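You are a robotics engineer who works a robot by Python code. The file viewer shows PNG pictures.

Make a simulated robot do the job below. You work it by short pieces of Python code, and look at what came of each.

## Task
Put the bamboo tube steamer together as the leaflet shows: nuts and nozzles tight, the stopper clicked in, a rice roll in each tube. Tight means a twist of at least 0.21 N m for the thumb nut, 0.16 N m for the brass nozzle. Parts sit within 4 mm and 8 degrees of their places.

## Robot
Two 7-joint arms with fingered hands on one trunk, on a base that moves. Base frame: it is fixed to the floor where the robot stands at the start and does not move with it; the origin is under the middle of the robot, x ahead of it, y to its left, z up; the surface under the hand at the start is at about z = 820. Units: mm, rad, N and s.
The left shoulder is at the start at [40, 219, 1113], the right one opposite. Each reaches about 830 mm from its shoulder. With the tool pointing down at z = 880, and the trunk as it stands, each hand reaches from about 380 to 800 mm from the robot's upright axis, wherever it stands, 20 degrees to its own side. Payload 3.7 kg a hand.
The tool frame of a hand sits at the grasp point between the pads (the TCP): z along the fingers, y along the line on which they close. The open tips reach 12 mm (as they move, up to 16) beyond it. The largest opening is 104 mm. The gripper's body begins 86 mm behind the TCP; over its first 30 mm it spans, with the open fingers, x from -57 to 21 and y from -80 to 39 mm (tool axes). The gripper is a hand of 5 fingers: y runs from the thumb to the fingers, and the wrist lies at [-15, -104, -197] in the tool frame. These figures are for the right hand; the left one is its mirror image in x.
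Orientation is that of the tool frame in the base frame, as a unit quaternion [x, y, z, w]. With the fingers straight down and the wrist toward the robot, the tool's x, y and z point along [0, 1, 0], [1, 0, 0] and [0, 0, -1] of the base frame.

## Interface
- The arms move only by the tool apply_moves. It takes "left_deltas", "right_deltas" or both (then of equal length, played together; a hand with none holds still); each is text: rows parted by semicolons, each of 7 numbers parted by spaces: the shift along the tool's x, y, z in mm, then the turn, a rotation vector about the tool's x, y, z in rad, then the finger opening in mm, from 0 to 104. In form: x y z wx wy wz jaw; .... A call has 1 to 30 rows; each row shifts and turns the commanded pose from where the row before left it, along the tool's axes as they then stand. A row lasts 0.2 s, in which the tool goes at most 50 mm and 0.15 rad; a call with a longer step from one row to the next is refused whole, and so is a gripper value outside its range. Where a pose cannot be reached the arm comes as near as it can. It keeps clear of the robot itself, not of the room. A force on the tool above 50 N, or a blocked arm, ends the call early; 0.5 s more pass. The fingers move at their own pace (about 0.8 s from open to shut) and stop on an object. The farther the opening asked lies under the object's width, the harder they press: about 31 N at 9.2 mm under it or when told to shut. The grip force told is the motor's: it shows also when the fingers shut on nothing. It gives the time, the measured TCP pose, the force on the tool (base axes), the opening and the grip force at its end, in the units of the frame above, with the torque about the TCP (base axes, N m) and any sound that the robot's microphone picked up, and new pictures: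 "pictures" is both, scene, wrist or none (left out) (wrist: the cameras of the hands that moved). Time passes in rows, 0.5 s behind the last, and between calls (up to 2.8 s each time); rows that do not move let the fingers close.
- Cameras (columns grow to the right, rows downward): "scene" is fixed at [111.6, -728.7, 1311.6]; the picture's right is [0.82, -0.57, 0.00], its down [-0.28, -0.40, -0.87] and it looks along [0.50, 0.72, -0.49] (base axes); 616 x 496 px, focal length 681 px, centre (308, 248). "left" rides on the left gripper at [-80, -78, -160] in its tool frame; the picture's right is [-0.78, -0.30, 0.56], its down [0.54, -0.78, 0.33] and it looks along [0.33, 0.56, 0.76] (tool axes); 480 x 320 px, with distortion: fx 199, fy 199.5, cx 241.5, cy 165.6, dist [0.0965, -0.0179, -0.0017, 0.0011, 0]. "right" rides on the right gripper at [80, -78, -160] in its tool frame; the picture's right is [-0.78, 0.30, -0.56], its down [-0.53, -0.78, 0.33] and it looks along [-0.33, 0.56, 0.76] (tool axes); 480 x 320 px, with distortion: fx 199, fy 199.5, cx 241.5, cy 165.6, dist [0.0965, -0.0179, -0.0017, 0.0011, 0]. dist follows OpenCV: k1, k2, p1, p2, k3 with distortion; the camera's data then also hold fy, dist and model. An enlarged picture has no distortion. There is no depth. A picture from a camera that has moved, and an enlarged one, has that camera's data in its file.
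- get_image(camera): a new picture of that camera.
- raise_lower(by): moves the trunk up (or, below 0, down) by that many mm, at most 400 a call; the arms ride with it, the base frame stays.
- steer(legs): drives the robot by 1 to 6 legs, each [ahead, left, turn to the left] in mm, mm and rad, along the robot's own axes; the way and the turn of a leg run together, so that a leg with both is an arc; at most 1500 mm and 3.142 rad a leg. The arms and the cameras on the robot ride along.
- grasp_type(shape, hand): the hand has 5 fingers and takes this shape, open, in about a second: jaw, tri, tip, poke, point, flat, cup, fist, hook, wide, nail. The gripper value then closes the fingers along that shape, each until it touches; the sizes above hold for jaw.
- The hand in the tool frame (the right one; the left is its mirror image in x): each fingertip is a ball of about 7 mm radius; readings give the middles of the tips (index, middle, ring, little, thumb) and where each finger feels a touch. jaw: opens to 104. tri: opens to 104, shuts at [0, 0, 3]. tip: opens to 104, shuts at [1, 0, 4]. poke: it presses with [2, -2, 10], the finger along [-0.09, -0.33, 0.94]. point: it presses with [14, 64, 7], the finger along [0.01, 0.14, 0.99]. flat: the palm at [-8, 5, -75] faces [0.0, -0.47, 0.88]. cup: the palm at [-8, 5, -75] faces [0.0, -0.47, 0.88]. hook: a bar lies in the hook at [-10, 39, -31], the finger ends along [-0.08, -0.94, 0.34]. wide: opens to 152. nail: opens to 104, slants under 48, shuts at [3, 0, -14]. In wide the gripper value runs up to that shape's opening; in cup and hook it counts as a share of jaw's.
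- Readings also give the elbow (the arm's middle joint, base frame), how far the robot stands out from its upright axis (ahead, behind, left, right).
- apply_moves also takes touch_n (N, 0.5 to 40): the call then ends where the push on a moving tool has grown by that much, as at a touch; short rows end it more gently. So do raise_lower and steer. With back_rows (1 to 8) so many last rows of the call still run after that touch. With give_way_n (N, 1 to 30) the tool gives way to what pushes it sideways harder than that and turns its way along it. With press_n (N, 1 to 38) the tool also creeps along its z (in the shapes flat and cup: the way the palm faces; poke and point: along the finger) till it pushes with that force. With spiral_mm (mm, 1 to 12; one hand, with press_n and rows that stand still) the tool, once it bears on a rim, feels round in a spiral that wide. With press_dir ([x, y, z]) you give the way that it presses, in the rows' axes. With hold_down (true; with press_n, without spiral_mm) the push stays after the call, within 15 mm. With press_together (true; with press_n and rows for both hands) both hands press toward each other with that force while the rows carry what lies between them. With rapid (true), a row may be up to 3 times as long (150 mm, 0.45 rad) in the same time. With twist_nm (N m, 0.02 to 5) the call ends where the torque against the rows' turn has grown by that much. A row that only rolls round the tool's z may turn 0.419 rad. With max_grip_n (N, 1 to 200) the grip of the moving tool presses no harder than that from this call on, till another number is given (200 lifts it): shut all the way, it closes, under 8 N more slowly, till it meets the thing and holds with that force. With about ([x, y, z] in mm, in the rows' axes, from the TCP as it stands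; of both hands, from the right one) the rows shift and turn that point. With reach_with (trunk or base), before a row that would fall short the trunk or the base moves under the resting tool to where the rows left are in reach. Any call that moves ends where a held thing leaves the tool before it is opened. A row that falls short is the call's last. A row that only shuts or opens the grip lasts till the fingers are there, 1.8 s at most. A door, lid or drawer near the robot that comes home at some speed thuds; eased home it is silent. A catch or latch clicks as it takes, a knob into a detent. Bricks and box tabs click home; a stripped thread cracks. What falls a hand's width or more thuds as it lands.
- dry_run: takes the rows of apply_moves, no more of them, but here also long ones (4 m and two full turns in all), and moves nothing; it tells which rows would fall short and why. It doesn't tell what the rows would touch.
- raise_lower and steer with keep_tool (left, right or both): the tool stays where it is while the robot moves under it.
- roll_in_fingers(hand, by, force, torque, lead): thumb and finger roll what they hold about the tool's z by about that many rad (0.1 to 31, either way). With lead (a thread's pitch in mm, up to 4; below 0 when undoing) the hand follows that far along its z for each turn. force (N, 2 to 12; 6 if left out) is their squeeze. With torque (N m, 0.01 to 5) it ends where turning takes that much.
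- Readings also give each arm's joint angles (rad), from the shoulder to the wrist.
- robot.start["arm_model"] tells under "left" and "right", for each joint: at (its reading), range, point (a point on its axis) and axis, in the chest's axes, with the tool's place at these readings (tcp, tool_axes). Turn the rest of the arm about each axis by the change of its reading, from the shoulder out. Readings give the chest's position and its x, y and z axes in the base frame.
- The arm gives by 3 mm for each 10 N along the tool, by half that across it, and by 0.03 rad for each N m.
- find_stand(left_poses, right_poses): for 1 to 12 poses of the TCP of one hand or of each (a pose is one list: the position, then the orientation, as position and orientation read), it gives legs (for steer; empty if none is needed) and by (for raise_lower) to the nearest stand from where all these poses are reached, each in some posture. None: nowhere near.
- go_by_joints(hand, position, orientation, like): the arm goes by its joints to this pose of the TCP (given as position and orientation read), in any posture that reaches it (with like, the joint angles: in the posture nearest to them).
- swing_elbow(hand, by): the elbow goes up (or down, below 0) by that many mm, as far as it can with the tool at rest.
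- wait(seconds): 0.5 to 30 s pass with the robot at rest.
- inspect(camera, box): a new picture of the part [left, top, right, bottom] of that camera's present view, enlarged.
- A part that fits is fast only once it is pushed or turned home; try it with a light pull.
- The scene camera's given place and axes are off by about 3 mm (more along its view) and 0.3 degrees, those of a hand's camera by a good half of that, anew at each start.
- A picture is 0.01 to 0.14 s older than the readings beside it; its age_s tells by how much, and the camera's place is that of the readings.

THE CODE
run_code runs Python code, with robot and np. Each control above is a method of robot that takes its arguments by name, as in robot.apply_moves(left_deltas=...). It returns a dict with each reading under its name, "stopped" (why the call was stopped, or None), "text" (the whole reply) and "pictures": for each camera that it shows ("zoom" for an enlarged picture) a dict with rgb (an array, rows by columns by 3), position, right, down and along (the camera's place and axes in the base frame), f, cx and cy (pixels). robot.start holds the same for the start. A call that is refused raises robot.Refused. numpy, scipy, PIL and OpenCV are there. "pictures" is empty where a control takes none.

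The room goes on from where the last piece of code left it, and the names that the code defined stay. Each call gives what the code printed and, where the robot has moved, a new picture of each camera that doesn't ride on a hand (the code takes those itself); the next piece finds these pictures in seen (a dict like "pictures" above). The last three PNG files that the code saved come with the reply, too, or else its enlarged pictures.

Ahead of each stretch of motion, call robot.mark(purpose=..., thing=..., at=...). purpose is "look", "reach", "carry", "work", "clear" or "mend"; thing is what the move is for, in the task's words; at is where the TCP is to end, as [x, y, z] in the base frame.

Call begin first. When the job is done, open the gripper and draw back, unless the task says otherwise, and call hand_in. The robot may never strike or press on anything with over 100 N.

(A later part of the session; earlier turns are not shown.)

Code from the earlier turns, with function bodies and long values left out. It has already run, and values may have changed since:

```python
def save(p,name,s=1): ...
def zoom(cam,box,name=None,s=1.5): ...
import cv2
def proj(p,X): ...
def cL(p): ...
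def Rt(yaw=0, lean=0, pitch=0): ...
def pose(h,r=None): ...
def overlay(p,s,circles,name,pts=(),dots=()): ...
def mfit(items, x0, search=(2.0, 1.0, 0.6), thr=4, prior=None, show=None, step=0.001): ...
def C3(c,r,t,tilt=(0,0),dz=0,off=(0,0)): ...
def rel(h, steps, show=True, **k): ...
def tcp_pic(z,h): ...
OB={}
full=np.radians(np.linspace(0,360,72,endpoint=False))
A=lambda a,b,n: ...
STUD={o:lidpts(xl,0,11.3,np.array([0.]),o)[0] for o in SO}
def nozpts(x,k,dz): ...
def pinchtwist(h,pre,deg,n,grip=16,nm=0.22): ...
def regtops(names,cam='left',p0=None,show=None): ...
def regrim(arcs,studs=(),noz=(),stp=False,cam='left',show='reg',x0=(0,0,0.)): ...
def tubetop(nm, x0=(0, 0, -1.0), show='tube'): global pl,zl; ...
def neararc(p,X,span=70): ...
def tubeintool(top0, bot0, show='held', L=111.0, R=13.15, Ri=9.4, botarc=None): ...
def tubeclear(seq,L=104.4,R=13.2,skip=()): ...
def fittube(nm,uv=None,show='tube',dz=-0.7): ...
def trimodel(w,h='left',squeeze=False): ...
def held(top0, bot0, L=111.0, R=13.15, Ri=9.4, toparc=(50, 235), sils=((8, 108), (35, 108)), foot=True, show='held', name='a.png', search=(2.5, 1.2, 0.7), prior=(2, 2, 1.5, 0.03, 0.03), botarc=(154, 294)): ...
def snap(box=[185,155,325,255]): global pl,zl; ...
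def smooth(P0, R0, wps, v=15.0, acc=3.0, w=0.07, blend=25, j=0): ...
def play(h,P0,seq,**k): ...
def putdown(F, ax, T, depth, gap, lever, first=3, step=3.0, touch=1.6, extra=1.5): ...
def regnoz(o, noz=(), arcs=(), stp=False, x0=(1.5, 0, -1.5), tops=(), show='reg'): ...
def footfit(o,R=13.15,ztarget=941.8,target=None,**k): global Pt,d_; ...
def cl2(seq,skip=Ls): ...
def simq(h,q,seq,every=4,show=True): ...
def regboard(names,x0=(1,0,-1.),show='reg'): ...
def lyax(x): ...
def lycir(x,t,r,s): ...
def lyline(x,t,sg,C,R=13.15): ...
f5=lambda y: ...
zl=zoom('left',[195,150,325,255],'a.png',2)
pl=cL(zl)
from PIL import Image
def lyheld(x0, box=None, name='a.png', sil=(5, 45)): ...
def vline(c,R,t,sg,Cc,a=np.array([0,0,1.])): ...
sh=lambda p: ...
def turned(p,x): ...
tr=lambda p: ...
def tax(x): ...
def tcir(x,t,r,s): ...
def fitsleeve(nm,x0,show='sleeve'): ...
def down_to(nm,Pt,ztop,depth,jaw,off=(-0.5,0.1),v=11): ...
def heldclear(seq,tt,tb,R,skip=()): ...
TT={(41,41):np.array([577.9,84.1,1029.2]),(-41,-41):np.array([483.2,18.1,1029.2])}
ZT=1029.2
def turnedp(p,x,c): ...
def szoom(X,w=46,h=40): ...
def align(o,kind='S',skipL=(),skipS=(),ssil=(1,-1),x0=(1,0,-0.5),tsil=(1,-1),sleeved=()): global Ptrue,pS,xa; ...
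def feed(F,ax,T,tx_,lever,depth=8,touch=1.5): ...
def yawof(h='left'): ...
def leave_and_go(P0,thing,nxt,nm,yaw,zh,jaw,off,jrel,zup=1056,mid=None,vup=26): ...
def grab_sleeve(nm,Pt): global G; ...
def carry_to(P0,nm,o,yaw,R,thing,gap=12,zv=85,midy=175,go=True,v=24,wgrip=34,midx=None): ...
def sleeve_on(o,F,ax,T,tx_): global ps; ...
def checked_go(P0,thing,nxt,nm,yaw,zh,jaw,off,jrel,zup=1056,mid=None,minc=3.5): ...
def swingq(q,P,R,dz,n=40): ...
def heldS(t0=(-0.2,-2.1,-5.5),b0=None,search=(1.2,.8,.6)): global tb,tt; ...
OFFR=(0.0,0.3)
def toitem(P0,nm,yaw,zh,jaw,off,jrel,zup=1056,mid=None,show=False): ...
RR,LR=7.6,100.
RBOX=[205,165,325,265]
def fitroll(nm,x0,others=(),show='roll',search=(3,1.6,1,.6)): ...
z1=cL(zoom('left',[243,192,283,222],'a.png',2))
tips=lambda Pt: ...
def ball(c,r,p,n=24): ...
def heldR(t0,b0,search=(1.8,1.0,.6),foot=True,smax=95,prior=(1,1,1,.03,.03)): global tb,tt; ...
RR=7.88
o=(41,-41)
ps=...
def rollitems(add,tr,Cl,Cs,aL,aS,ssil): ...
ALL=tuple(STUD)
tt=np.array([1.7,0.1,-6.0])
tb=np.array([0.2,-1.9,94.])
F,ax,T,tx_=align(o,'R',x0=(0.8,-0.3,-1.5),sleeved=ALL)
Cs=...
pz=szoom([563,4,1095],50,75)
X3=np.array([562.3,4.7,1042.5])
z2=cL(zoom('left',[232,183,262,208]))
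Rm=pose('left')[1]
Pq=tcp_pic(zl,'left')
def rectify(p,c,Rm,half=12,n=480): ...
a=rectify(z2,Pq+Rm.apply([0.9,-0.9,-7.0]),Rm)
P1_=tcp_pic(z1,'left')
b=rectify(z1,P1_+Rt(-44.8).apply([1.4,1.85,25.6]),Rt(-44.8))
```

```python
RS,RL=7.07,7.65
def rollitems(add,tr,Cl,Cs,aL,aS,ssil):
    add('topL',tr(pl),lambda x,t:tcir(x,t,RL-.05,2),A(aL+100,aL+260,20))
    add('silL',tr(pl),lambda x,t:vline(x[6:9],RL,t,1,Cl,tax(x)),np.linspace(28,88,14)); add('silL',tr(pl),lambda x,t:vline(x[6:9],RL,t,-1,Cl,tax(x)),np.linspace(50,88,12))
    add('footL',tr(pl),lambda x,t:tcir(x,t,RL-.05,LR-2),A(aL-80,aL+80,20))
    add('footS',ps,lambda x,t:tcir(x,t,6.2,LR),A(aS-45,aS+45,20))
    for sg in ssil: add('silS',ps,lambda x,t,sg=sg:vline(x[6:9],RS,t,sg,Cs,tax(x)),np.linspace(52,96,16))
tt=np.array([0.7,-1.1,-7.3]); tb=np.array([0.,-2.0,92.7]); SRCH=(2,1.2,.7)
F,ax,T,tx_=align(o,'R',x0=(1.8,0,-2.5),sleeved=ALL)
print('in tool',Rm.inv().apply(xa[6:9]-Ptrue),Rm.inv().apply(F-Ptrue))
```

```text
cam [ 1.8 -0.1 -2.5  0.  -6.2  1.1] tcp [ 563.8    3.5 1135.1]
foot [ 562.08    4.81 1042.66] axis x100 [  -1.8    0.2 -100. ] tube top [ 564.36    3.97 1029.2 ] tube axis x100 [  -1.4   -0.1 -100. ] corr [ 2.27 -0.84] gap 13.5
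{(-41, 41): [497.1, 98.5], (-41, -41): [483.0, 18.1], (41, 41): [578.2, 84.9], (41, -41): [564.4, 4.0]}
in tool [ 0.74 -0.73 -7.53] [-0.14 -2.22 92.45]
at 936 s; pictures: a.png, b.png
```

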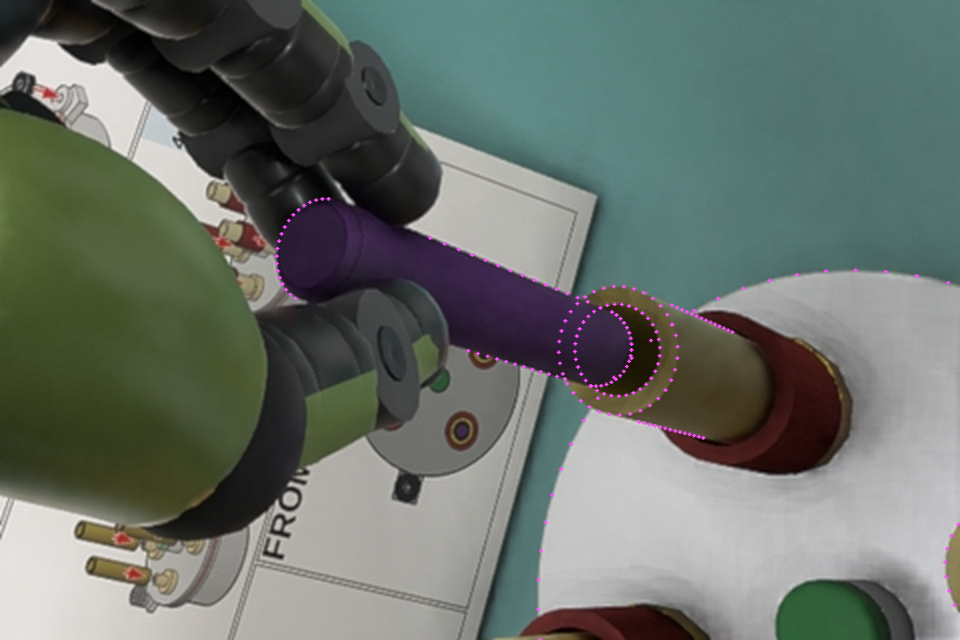

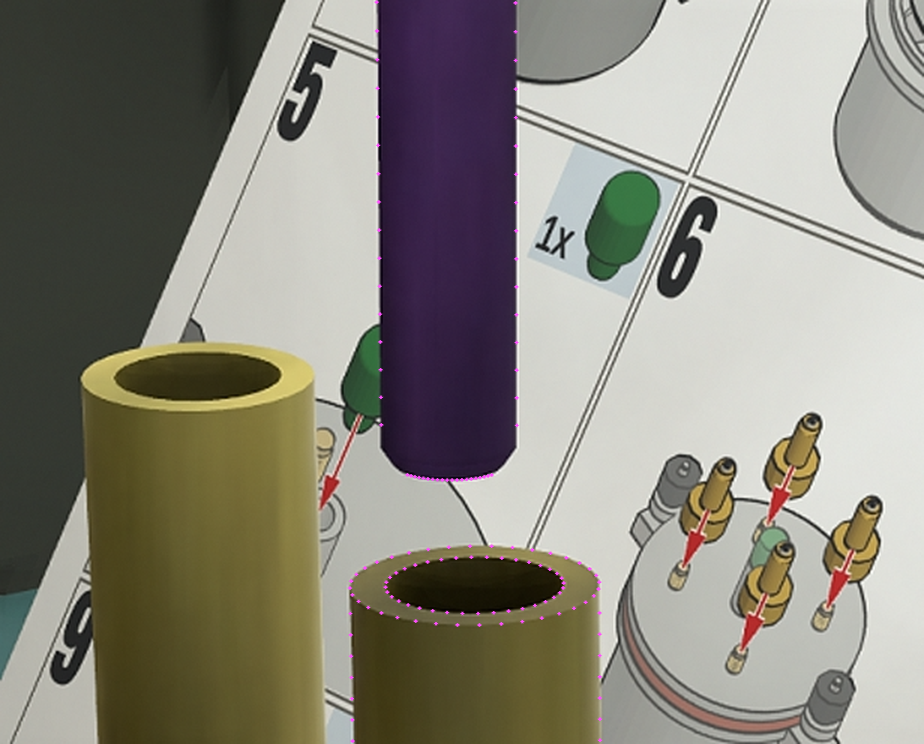

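```python
def roll_in(o,F,ax,T,Pt_):
    global ps,tt,tb
    Rm=pose('left')[1]; tt=Rm.inv().apply(xa[6:9]-Pt_); tb=Rm.inv().apply(F-Pt_); lever=tb[2]
    robot.mark(purpose='carry',thing='rice roll',at=[round(T[0]),round(T[1]),1042])
    t_true,b_true=tt.copy(),tb.copy(); heldR(t_true,b_true,foot=False,smax=75,search=(1.2,.8,.6),prior=(1,1,.05,.03,.03)); t0=tt.copy()
    r=feed(F,ax,T,np.array([0,0,-1.]),lever,depth=9)
    snap(RBOX); heldR(tt,tb,foot=False,smax=75,search=(1.8,1,.6),prior=(1,1,.05,.03,.03)); mv=np.abs(tt-t0).max(); print('top moved in grip',mv.round(2))
    ps=szoom(T+[0,0,10],50,50); save(ps,'c.png',1.5)
    if r['stopped'] or mv>1.2: print('HALT'); return False
    ztcp=T[2]-9+lever; rest=ztcp-(ZT+11+2.2); print('rest',rest,'drop',ZT+13.2-lever-941.7)
    tail=[4,3,2,1.5,1.5]; n=int(np.ceil((rest-sum(tail))/5)); z0=pose('left')[0][2]
    r=rel('left',[((0,0,-(rest-sum(tail))/n),)]*n+[((0,0,-d),) for d in tail],touch_n=1.6); print('down',z0-pose('left')[0][2],r.get('left_touch'))
    snap(RBOX); save(zl,'a.png',2); ps=szoom(T+[0,0,10],50,50); save(ps,'b.png',1.5); return not r['stopped']
RR=7.65
ok=roll_in(o,F,ax,T,Ptrue)
```

```text
heldR [ 0.34 -1.09 -7.53  0.   -0.01] [(19, 0.11), (16, 0.03), (12, 0.04)]
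top [ 0.34 -1.09 -7.53] at tips [ 0.34 -1.16] foot [ 0.39 -1.71 92.47]
left p [ 562.     2.9 1114.8] yaw -46.9 z [ 0.02  0.   -1.  ] F [-0.2, 0.3, -0.8] T [0.02, 0.0, 0.01] w 6.5 g 2.8 elb [443.5, 369.7, 1241.3] q [1.641, 0.653, -1.319, 2.082, 1.365, -1.272, 0.654]
  * left_touch : [[-4.3, 3.8, 3.5], [4.9, 7.1, 4.2], None, None, [1.4, -6.8, 2.4]]
  * left joints allow a turn about the tool's z of : [3.316, -2.967]
  t 937.9 chest [145.0, -25.6, 1218.5]
down 21.8 [[-4.3, 3.8, 3.5], [4.9, 7.1, 4.2], None, None, [1.4, -6.8, 2.4]]
heldR [ 0.31 -1.17 -7.53  0.   -0.  ] [(22, 0.1), (15, 0.04), (13, 0.04)]
top [ 0.31 -1.17 -7.53] at tips [ 0.33 -1.18] foot [ 0.48 -1.22 92.47]
top moved in grip 0.08
rest 70.25012815342734 drop 8.24987184657266
left p [ 562.3    3.  1043.9] yaw -46.8 z [ 0.01 -0.   -1.  ] F [0.4, 0.6, 0.6] T [0.02, 0.02, 0.01] w 6.5 g 2.6 elb [440.5, 376.7, 1206.6] q [1.508, 0.674, -1.414, 2.129, 1.176, -1.176, 0.693]
  * left_touch : [[-4.1, 4.1, 3.9], [4.9, 7.2, 3.7], None, None, [1.2, -6.7, 3.6]]
  * left joints allow a turn about the tool's z of : [3.491, -2.967]
  t 941.6 chest [144.9, -25.5, 1218.4]
down 70.89999999999986 [[-4.1, 4.1, 3.9], [4.9, 7.2, 3.7], None, None, [1.2, -6.7, 3.6]]
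at 942 s; pictures: scene, c.png, a.png, b.png
```

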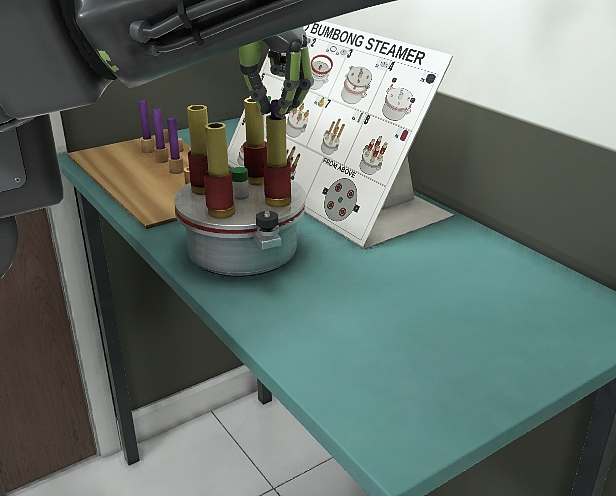

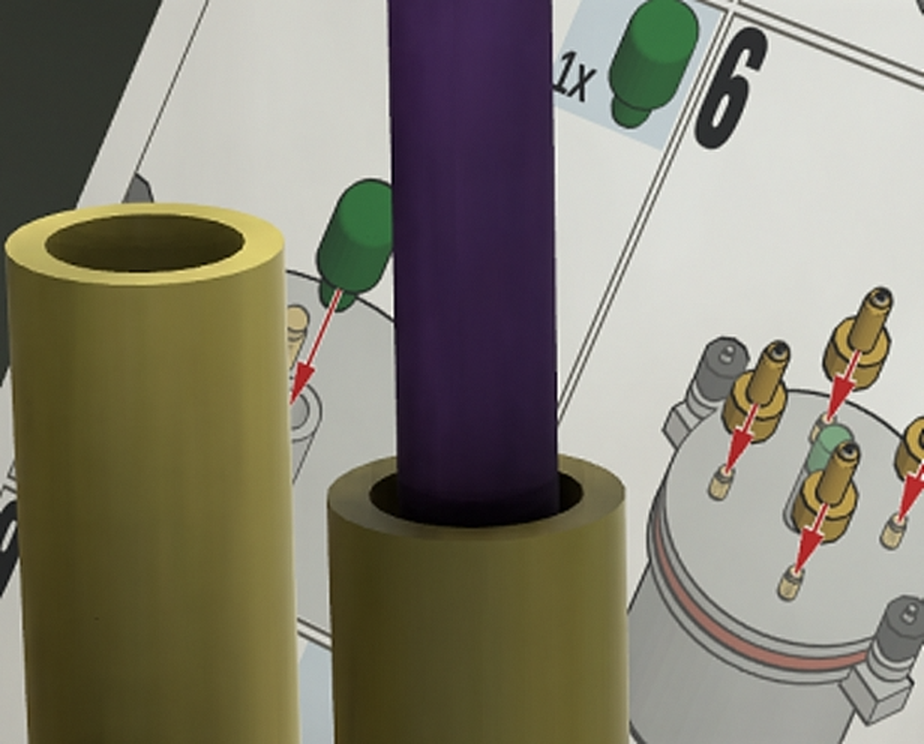

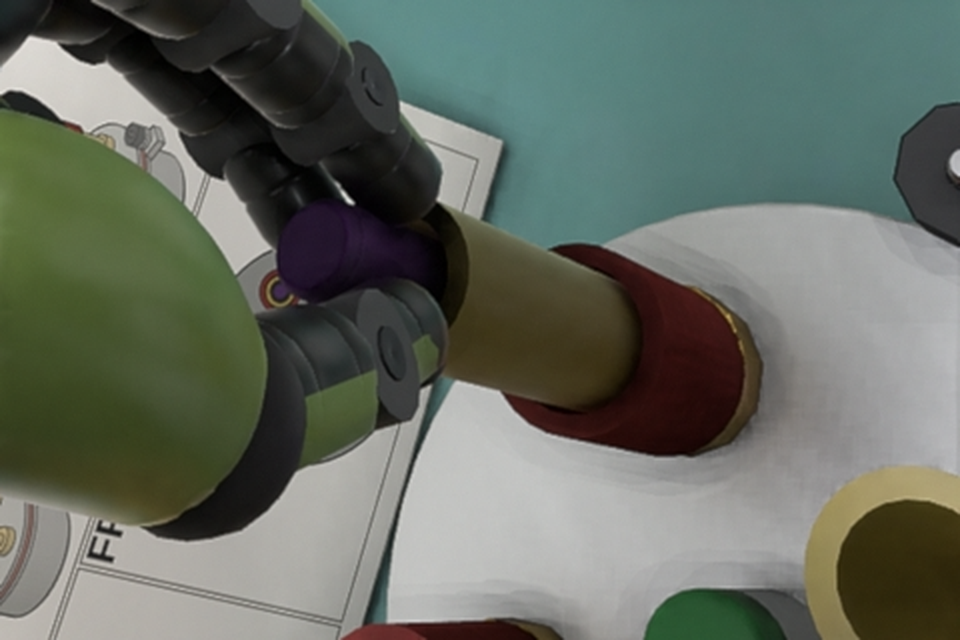

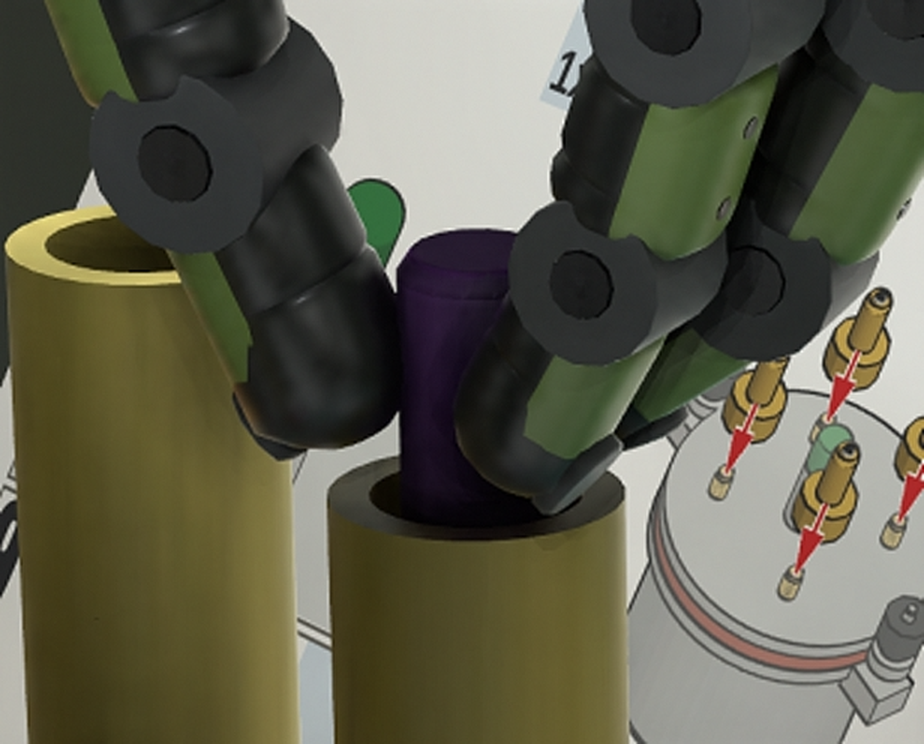

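```python
OB.pop('R1'); OB['Q41-41']=[*TT[o][:2],8.5,1042]
P0=np.r_[TT[o][:2],1042.6]-pose('left')[1].apply([0.4,-1.1,0])
H=checked_go(P0,'rice roll','rice roll','R2',-45,951,27,OFFR,27,zup=1068,mid=[566,170,1068],minc=1)
def rollwidth(o):
    p=szoom(TT[o]+[0,0,6],36,32); Cs=p['position']; X3=TT[o]
    it=[(p,lambda x,t,sg=sg:vline(X3+[x[0],0,0],x[1],t,sg,Cs),np.linspace(3.5,9.5,8)) for sg in(1,-1)]
    x=mfit(it,[0,7.6],search=(2.5,1.5,1,.6),show='roll %s: dx, R'%(o,))
    z=mfit([(p,lambda y,t:C3(X3+[x[0],0,y[0]],6.3,t),A(15,105,14))],[12.5],search=(3,1.5,.7)); print('top at',ZT+z[0]); overlay(p,1.5,[],'b.png',dots=[g(x,t) for _,g,t in it]+[C3(X3+[x[0],0,z[0]],6.3,full[::3])])
if H is not None:
    RR=7.95; snap(RBOX); Pt=fitroll('R2',np.array([0.5,0.8,0.]),('H1','H3')); rollwidth(o)
```

```text
1 13 ('Q41-41', 'thumb', 18.1) ('Q41-41', 'index', 15.7) every row is in reach
left p [ 562.8    3.8 1071.1] yaw -46.8 z [ 0.01 -0.   -1.  ] F [0.2, 0.2, 0.0] T [0.01, 0.02, -0.04] w 25.6 g 0.1 elb [442.4, 375.0, 1221.9] q [1.576, 0.67, -1.396, 2.117, 1.257, -1.199, 0.682]
  * left joints allow a turn about the tool's z of : [3.316, -2.967]
  t 943.3 chest [143.8, -25.2, 1217.4]
left p [568.2 367.9 955.5] yaw -45.0 z [ 0. -0. -1.] F [-0.3, 0.2, -0.3] T [0.04, 0.01, 0.01] w 25.6 g 0.0 elb [217.3, 509.9, 1207.9] q [1.166, 1.511, -1.354, 1.78, 1.911, -0.846, -0.695]
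  * left joints allow a turn about the tool's z of : [2.618, -3.142]
  t 947.1 chest [144.3, -23.3, 1215.8]
roll [ 0.37  0.81 -3.46 -0.4  -0.87] [(24, 0.05), (14, 0.08), (14, 0.16), (23, 0.22), (20, 0.08), (24, 0.05), (18, 0.31), (18, 0.29), (18, 0.11)]
tcp (roll frame) [570.06 368.48 950.63] roll top in tool [-0.36  1.7  24.04]
roll (41, -41): dx, R [0.39 7.87] [(8, 0.03), (8, 0.02)]
top at 1040.6049441073003
at 947 s; pictures: scene, a.png, b.png
```

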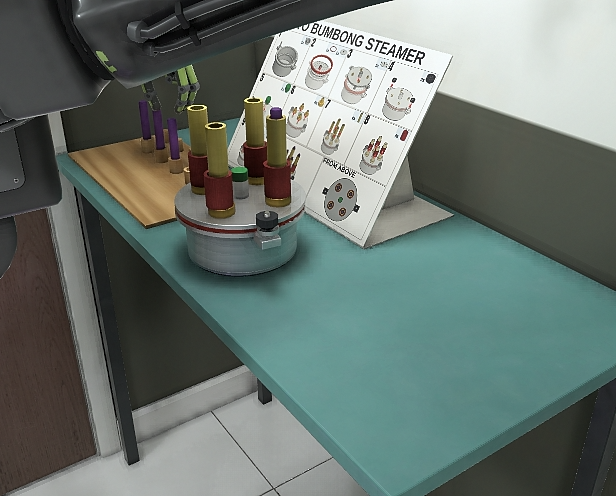

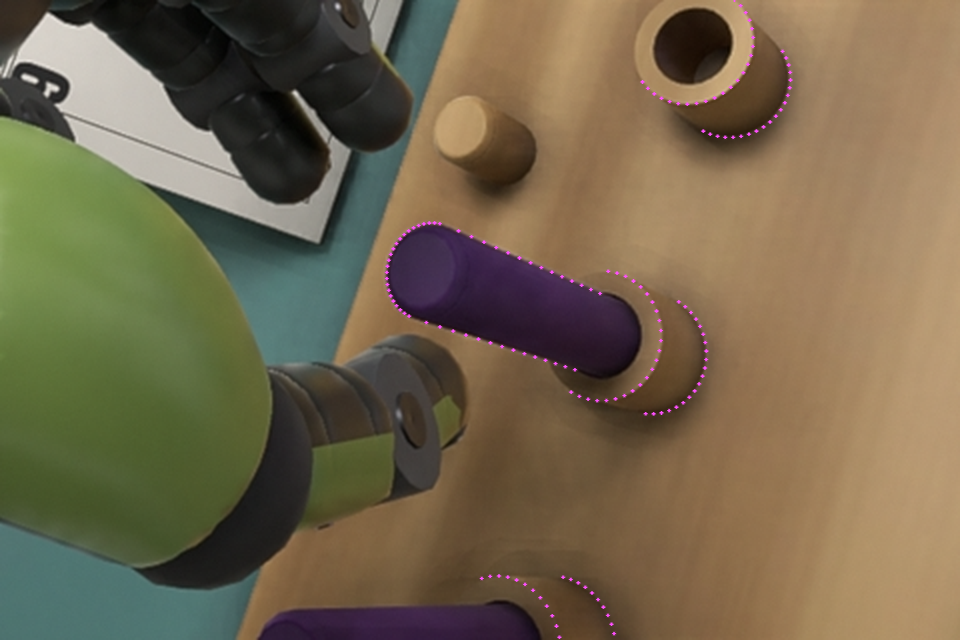

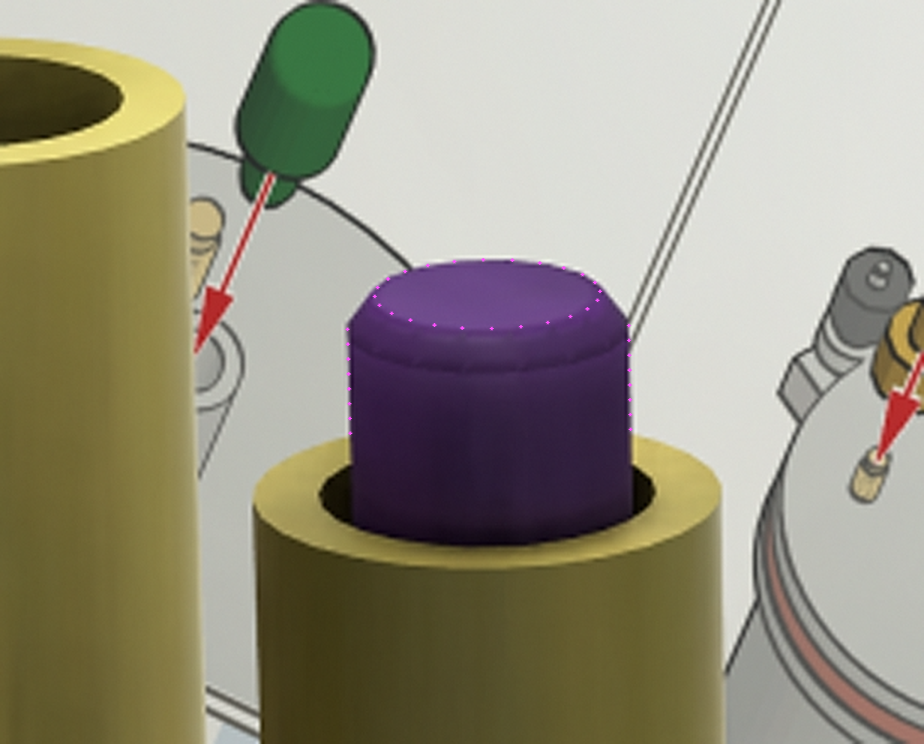

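```python
OFFR=(0.3,-0.5); BIAS=np.array([0.6,0.6,1.3])
def grab_roll(nm,Pt,others):
    global RR,tt,tb
    Rm=pose('left')[1]; RR=7.95
    G=down_to(nm,Pt+Rm.apply(BIAS),926.6,9,27,off=OFFR)
    snap(RBOX); Pt=fitroll(nm,Pt-Pq_last,others)+Rm.apply(BIAS); e=G-Pt; print('error',e.round(2))
    p=szoom(np.r_[OB[nm][:2],925],40,36); save(p,'b.png',1.5)
    if np.linalg.norm(e[:2])>3.2 or abs(e[2])>4: print('NOT CLOSED'); return None
    steps=([(e,None,27)] if (np.linalg.norm(e[:2])>1.3 or abs(e[2])>1.8) else [])+[((0,0,0),None,0)]
    r=rel('left',steps,max_grip_n=2.2); print(r['left_fingertips'])
    RR=7.8; snap(RBOX); heldR(np.array([0.6,-0.8,-5.8]),np.array([0.3,-0.5,94.2]),foot=False,smax=68,search=(2.5,1.2,.6),prior=(1,1,.3,.03,.03))
    return G if len(steps)>1 else Pt
Pq_last=tcp_pic(zl,'left')
P0=grab_roll('R2',Pt,('H1','H3'))
```

```text
left p [569.1 364.9 926. ] yaw -45.0 z [-0.  0. -1.] F [-0.3, 0.5, 0.8] T [-0.02, 0.0, -0.02] w 25.6 g 0.1 elb [228.9, 508.3, 1198.3] q [1.117, 1.48, -1.381, 1.756, 1.901, -0.789, -0.717]
  * left joints allow a turn about the tool's z of : [2.618, -3.142]
  t 948.2 chest [144.4, -23.3, 1215.8]
roll [ 1.1  -0.18 -2.22 -0.15 -0.76] [(24, 0.05), (14, 0.08), (14, 0.17), (21, 0.17), (19, 0.12), (24, 0.05), (19, 0.31), (22, 0.13), (20, 0.21)]
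tcp (roll frame) [571.11 366.5  923.62] roll top in tool [ 0.29 -0.34 -2.98]
error [-0.73 -0.12 -1.22]
left p [569.2 365.  926.1] yaw -45.0 z [-0.  0. -1.] F [0.4, -0.3, -0.1] T [0.01, -0.05, 0.01] w 4.0 g 2.2 elb [228.9, 508.3, 1198.3] q [1.117, 1.482, -1.381, 1.756, 1.901, -0.787, -0.717]
  * left_mean force : [-0.22, -0.33, 0.3]
  * left_touch : [[-3.8, 3.9, 4.4], [6.0, 5.8, 4.9], None, None, [0.3, -7.0, 4.2]]
  * right_mean force : [0.06, 0.02, 0.03]
  * left joints allow a turn about the tool's z of : [2.618, -3.142]
  t 949.5 chest [144.4, -23.2, 1215.8]
[[-8.1, 7.7, 4.1], [8.7, 9.9, 5.4], [26.0, -6.6, -56.7], [36.2, -7.8, -62.8], [-0.3, -12.9, 3.6]]
heldR [ 0.87 -0.98 -1.66  0.01  0.02] [(23, 0.08), (16, 0.02), (15, 0.06)]
top [ 0.87 -0.98 -1.66] at tips [ 0.94 -0.87] foot [ 2.25  1.08 98.31]
at 950 s; pictures: scene, b.png, a.png
```

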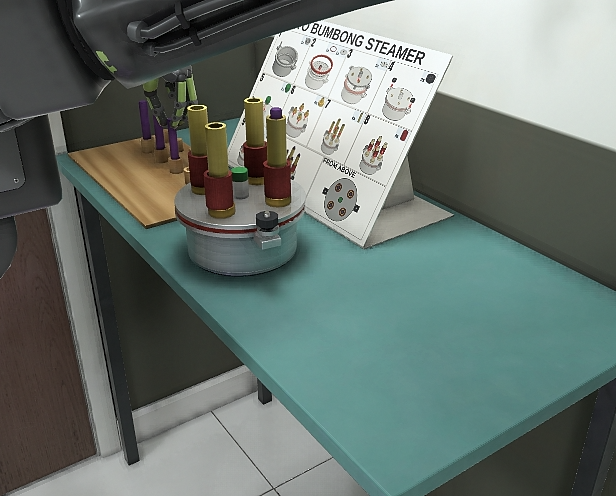

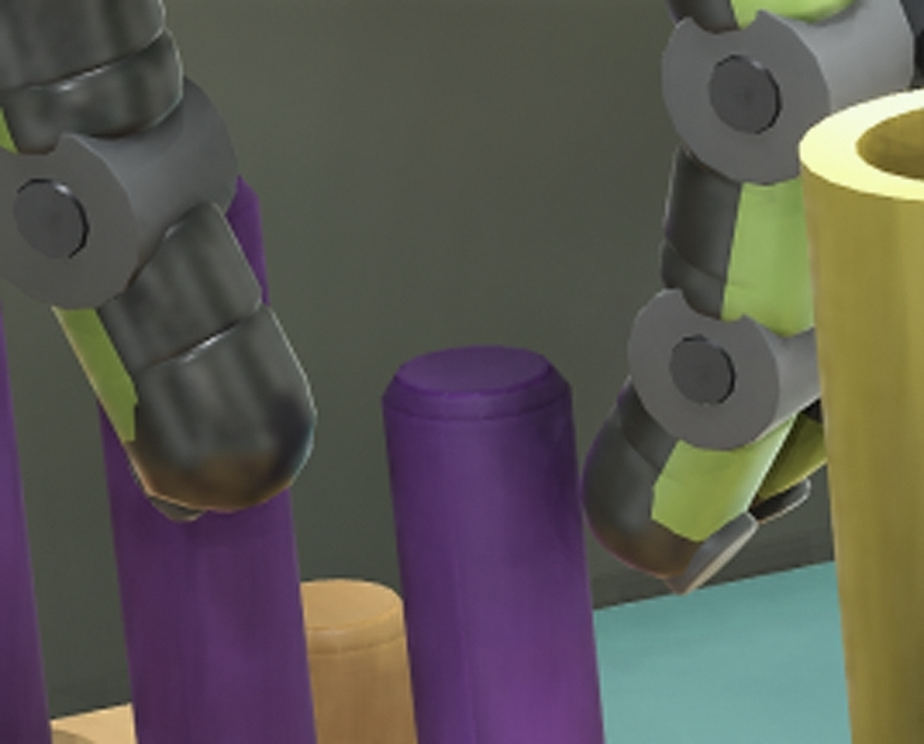

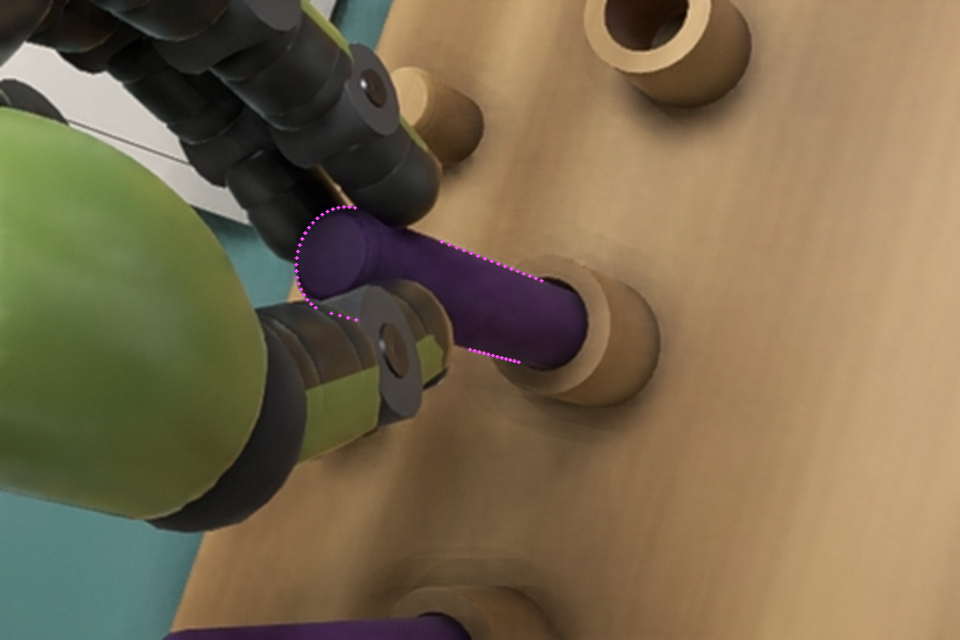

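```python
o=(-41,-41); robot.mark(purpose='carry',thing='rice roll',at=[483,18,1139])
Rm=pose('left')[1]
r=play('left',P0,smooth(P0,Rm,[(P0+[0,0,40],Rm,0)],v=10,acc=2.5,j=0)); print(r.get('left_touch')); P0=P0+[0,0,40]
RR=7.65; snap(RBOX); heldR(np.array([0.5,-1.3,-2.6]),np.array([0.5,0,97.4]),foot=False,smax=90,search=(2.5,1.2,.6),prior=(1,1,.3,.03,.03))
ps=szoom(np.r_[OB['R2'][:2],915],80,90); save(ps,'b.png',1.5)
```

```text
left p [568.7 365.6 966.4] yaw -45.0 z [-0.  0. -1.] F [-0.5, 0.5, 0.2] T [-0.02, 0.02, 0.04] w 5.7 g 2.2 elb [216.4, 507.9, 1207.1] q [1.171, 1.51, -1.318, 1.787, 1.897, -0.892, -0.663]
  * left_touch : [[-3.9, 3.2, 3.7], [5.8, 7.0, 5.3], None, None, [0.5, -7.1, 3.1]]
  * left joints allow a turn about the tool's z of : [2.618, -3.142]
  t 951.6 chest [144.3, -23.2, 1215.8]
tips [-8.4, 7.4, 4.5] [8.7, 9.9, 5.4] [-0.1, -12.3, 3.4]
[[-3.9, 3.2, 3.7], [5.8, 7.0, 5.3], None, None, [0.5, -7.1, 3.1]]
heldR [ 0.75 -1.26 -2.6  -0.03 -0.03] [(23, 0.12), (15, 0.04), (15, 0.06)]
top [ 0.75 -1.26 -2.6 ] at tips [ 0.57 -1.48] foot [-2.13 -4.7  97.29]
at 952 s; pictures: scene, a.png, b.png
```

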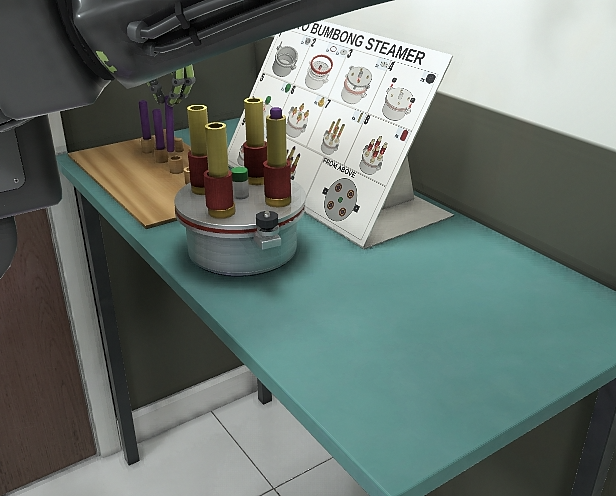

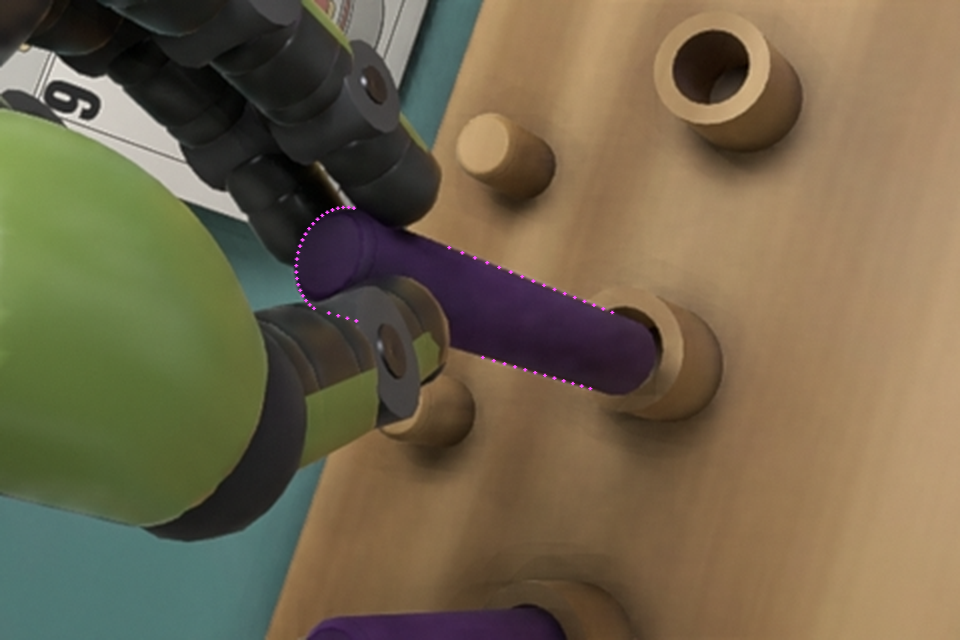

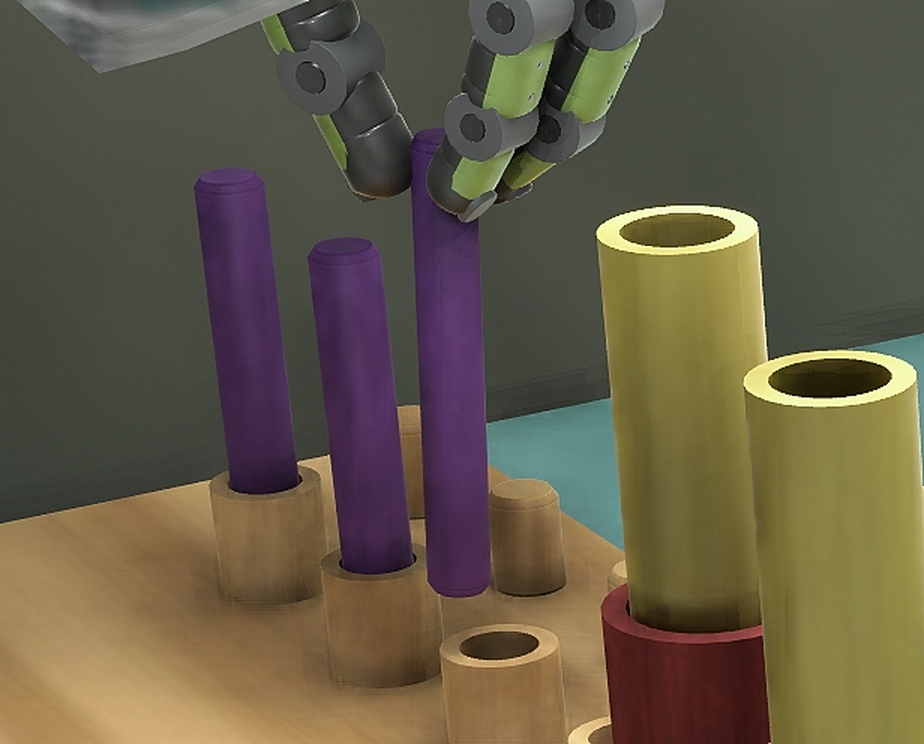

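```python
Hh=carry_to(P0,'R2',o,-46,8.2,'rice roll',gap=13,zv=75,v=23,midy=165,wgrip=12)
def look_roll(o,x0=(1.8,0,-2.5)):
    global ps,SRCH,F,ax,T,tx_
    snap(RBOX); heldR(np.r_[tt[:2],tt[2]],tb,smax=90,search=(3,1.5,.7),prior=(1,1,.1,.04,.04)); save(zl,'c.png',2); ps=szoom(TT[o]+[0,0,22],60,60); SRCH=(3,2,1.2,.7)
    F,ax,T,tx_=align(o,'R',x0=x0,sleeved=ALL); Rm=pose('left')[1]; print('in tool',Rm.inv().apply(xa[6:9]-Ptrue).round(1),Rm.inv().apply(F-Ptrue).round(1))
if Hh is not None: look_roll(o)
```

```text
27 rows; hand ('R3', 'thumb', 50.6) held ('B-41-41', 'held', 12.7)
every row is in reach
left p [ 484.4   15.9 1141.8] yaw -45.8 z [ 0.  0. -1.] F [-0.6, -0.2, -0.2] T [-0.01, 0.02, -0.01] w 5.7 g 1.8 elb [434.1, 378.8, 1256.3] q [1.695, 0.686, -1.189, 2.314, 1.463, -1.421, 0.873]
  * left_touch : [[-4.2, 2.6, 4.1], [6.5, 5.6, 4.4], None, None, [1.6, -7.0, 3.5]]
  * left joints allow a turn about the tool's z of : [3.665, -2.967]
  t 958.0 chest [145.2, -24.9, 1214.7]
tips [-8.4, 7.4, 4.5] [8.7, 9.9, 5.4] [-0.1, -12.3, 3.4]
[[-4.2, 2.6, 4.1], [6.5, 5.6, 4.4], None, None, [1.6, -7.0, 3.5]]
heldR [ 0.96 -1.09 -2.63 -0.04 -0.04] [(21, 0.09), (16, 0.1), (15, 0.09), (19, 0.14)]
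top [ 0.96 -1.09 -2.63] at tips [ 0.69 -1.31] foot [-3.33 -4.63 97.21]
cam [ 0.5 -0.7 -1.4  0.3 -3.8  0.9] tcp [ 486.    13.6 1139. ]
foot [ 480.13   14.82 1042.34] axis x100 [ -5.7  -0.2 -99.8] tube top [ 482.94   17.9  1029.2 ] tube axis x100 [  -0.1   -0.1 -100. ] corr [2.8  3.08] gap 13.1
{(-41, 41): [497.1, 98.7], (-41, -41): [482.9, 17.9], (41, 41): [578.2, 84.7], (41, -41): [564.3, 3.8]}
in tool [ 0.9 -1.1 -3.2] [-3.7 -5.1 96.7]
at 958 s; pictures: scene, c.png, a.png, b.png
```

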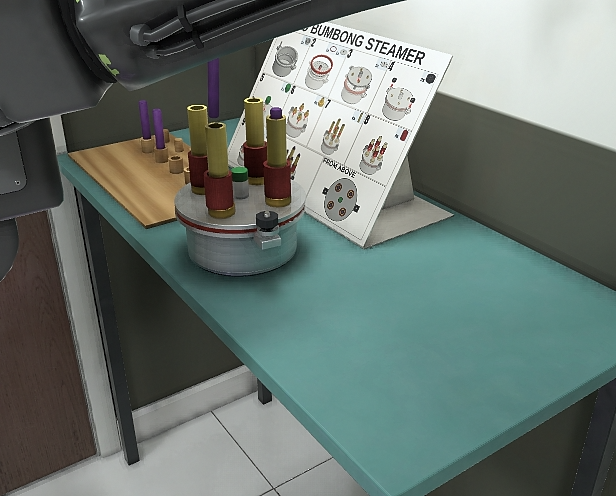

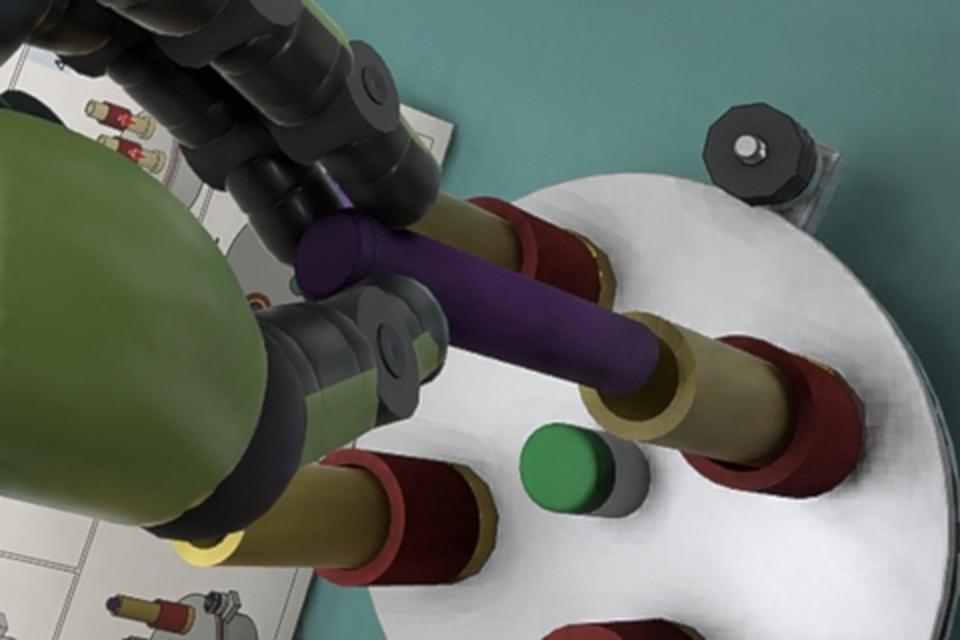

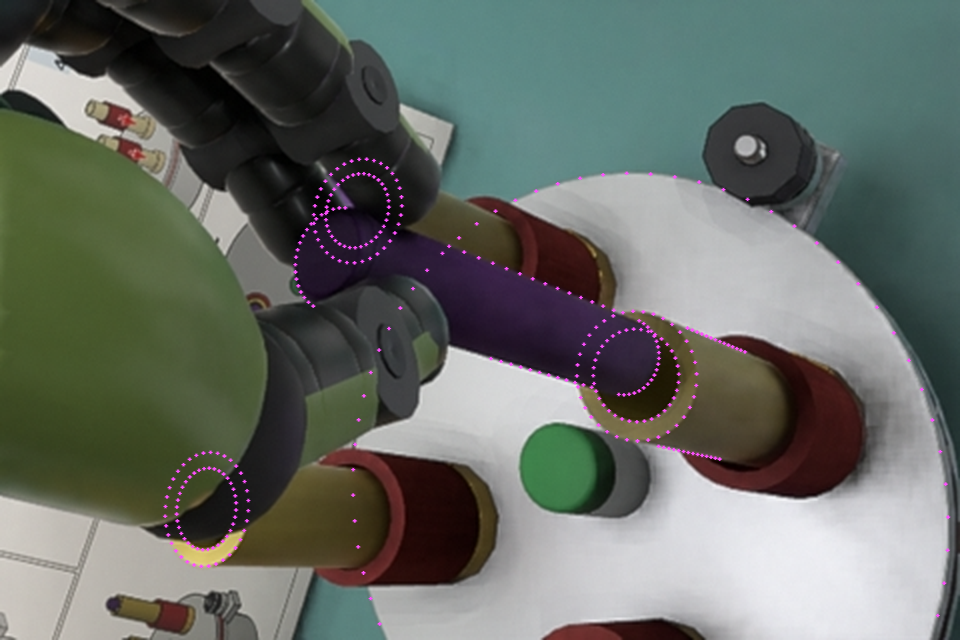

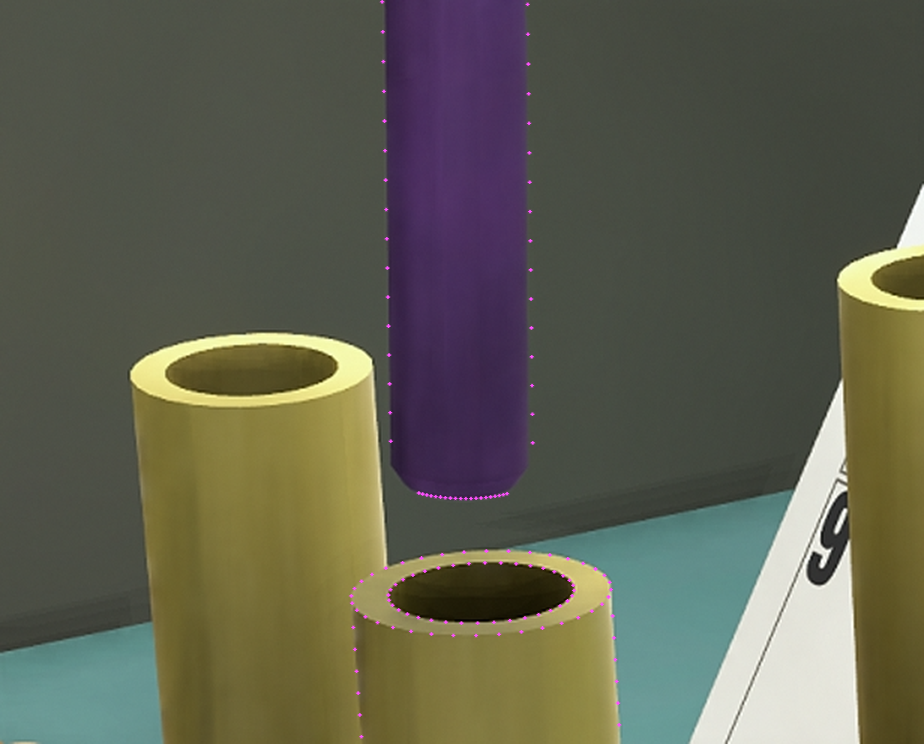

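```python
F=F+[-0.7,0.15,0]
ok=roll_in(o,F,ax,T,Ptrue)
```

```text
heldR [ 0.68 -1.4  -3.16 -0.05 -0.04] [(22, 0.1), (16, 0.05), (14, 0.06)]
top [ 0.68 -1.4  -3.16] at tips [ 0.36 -1.65] foot [-3.95 -5.15 96.66]
left p [ 481.4   16.7 1119.1] yaw -46.1 z [ 0.06  0.   -1.  ] F [0.2, 0.1, -0.8] T [0.03, -0.02, 0.02] w 5.7 g 1.8 elb [433.4, 385.9, 1244.3] q [1.651, 0.707, -1.225, 2.396, 1.34, -1.4, 0.904]
  * left_touch : [[-3.8, 2.9, 3.4], [5.5, 5.8, 4.2], None, None, [0.9, -7.3, 3.1]]
  * left joints allow a turn about the tool's z of : [3.84, -2.793]
  t 960.2 chest [145.2, -25.0, 1214.7]
down 22.7 [[-3.8, 2.9, 3.4], [5.5, 5.8, 4.2], None, None, [0.9, -7.3, 3.1]]
heldR [ 0.7  -1.28 -3.16 -0.05 -0.04] [(22, 0.09), (15, 0.08), (14, 0.05)]
top [ 0.7  -1.28 -3.16] at tips [ 0.36 -1.59] foot [-4.23 -5.71 96.62]
top moved in grip 0.11
rest 74.45274155163816 drop 4.047258448361845
left p [ 482.2   17.6 1044. ] yaw -46.2 z [ 0.06  0.01 -1.  ] F [-0.4, -0.1, -0.3] T [0.02, 0.01, 0.01] w 5.7 g 2.3 elb [430.7, 390.2, 1196.4] q [1.459, 0.737, -1.375, 2.459, 1.04, -1.325, 0.932]
  * left_touch : [[-4.2, 3.5, 3.4], [5.5, 6.0, 5.5], None, None, [1.2, -7.3, 2.6]]
  * left joints allow a turn about the tool's z of : [4.014, -2.443]
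  t 964.1 chest [145.2, -24.8, 1220.8]
down 75.09999999999991 [[-4.2, 3.5, 3.4], [5.5, 6.0, 5.5], None, None, [1.2, -7.3, 2.6]]
at 964 s; pictures: scene, c.png, a.png, b.png
```

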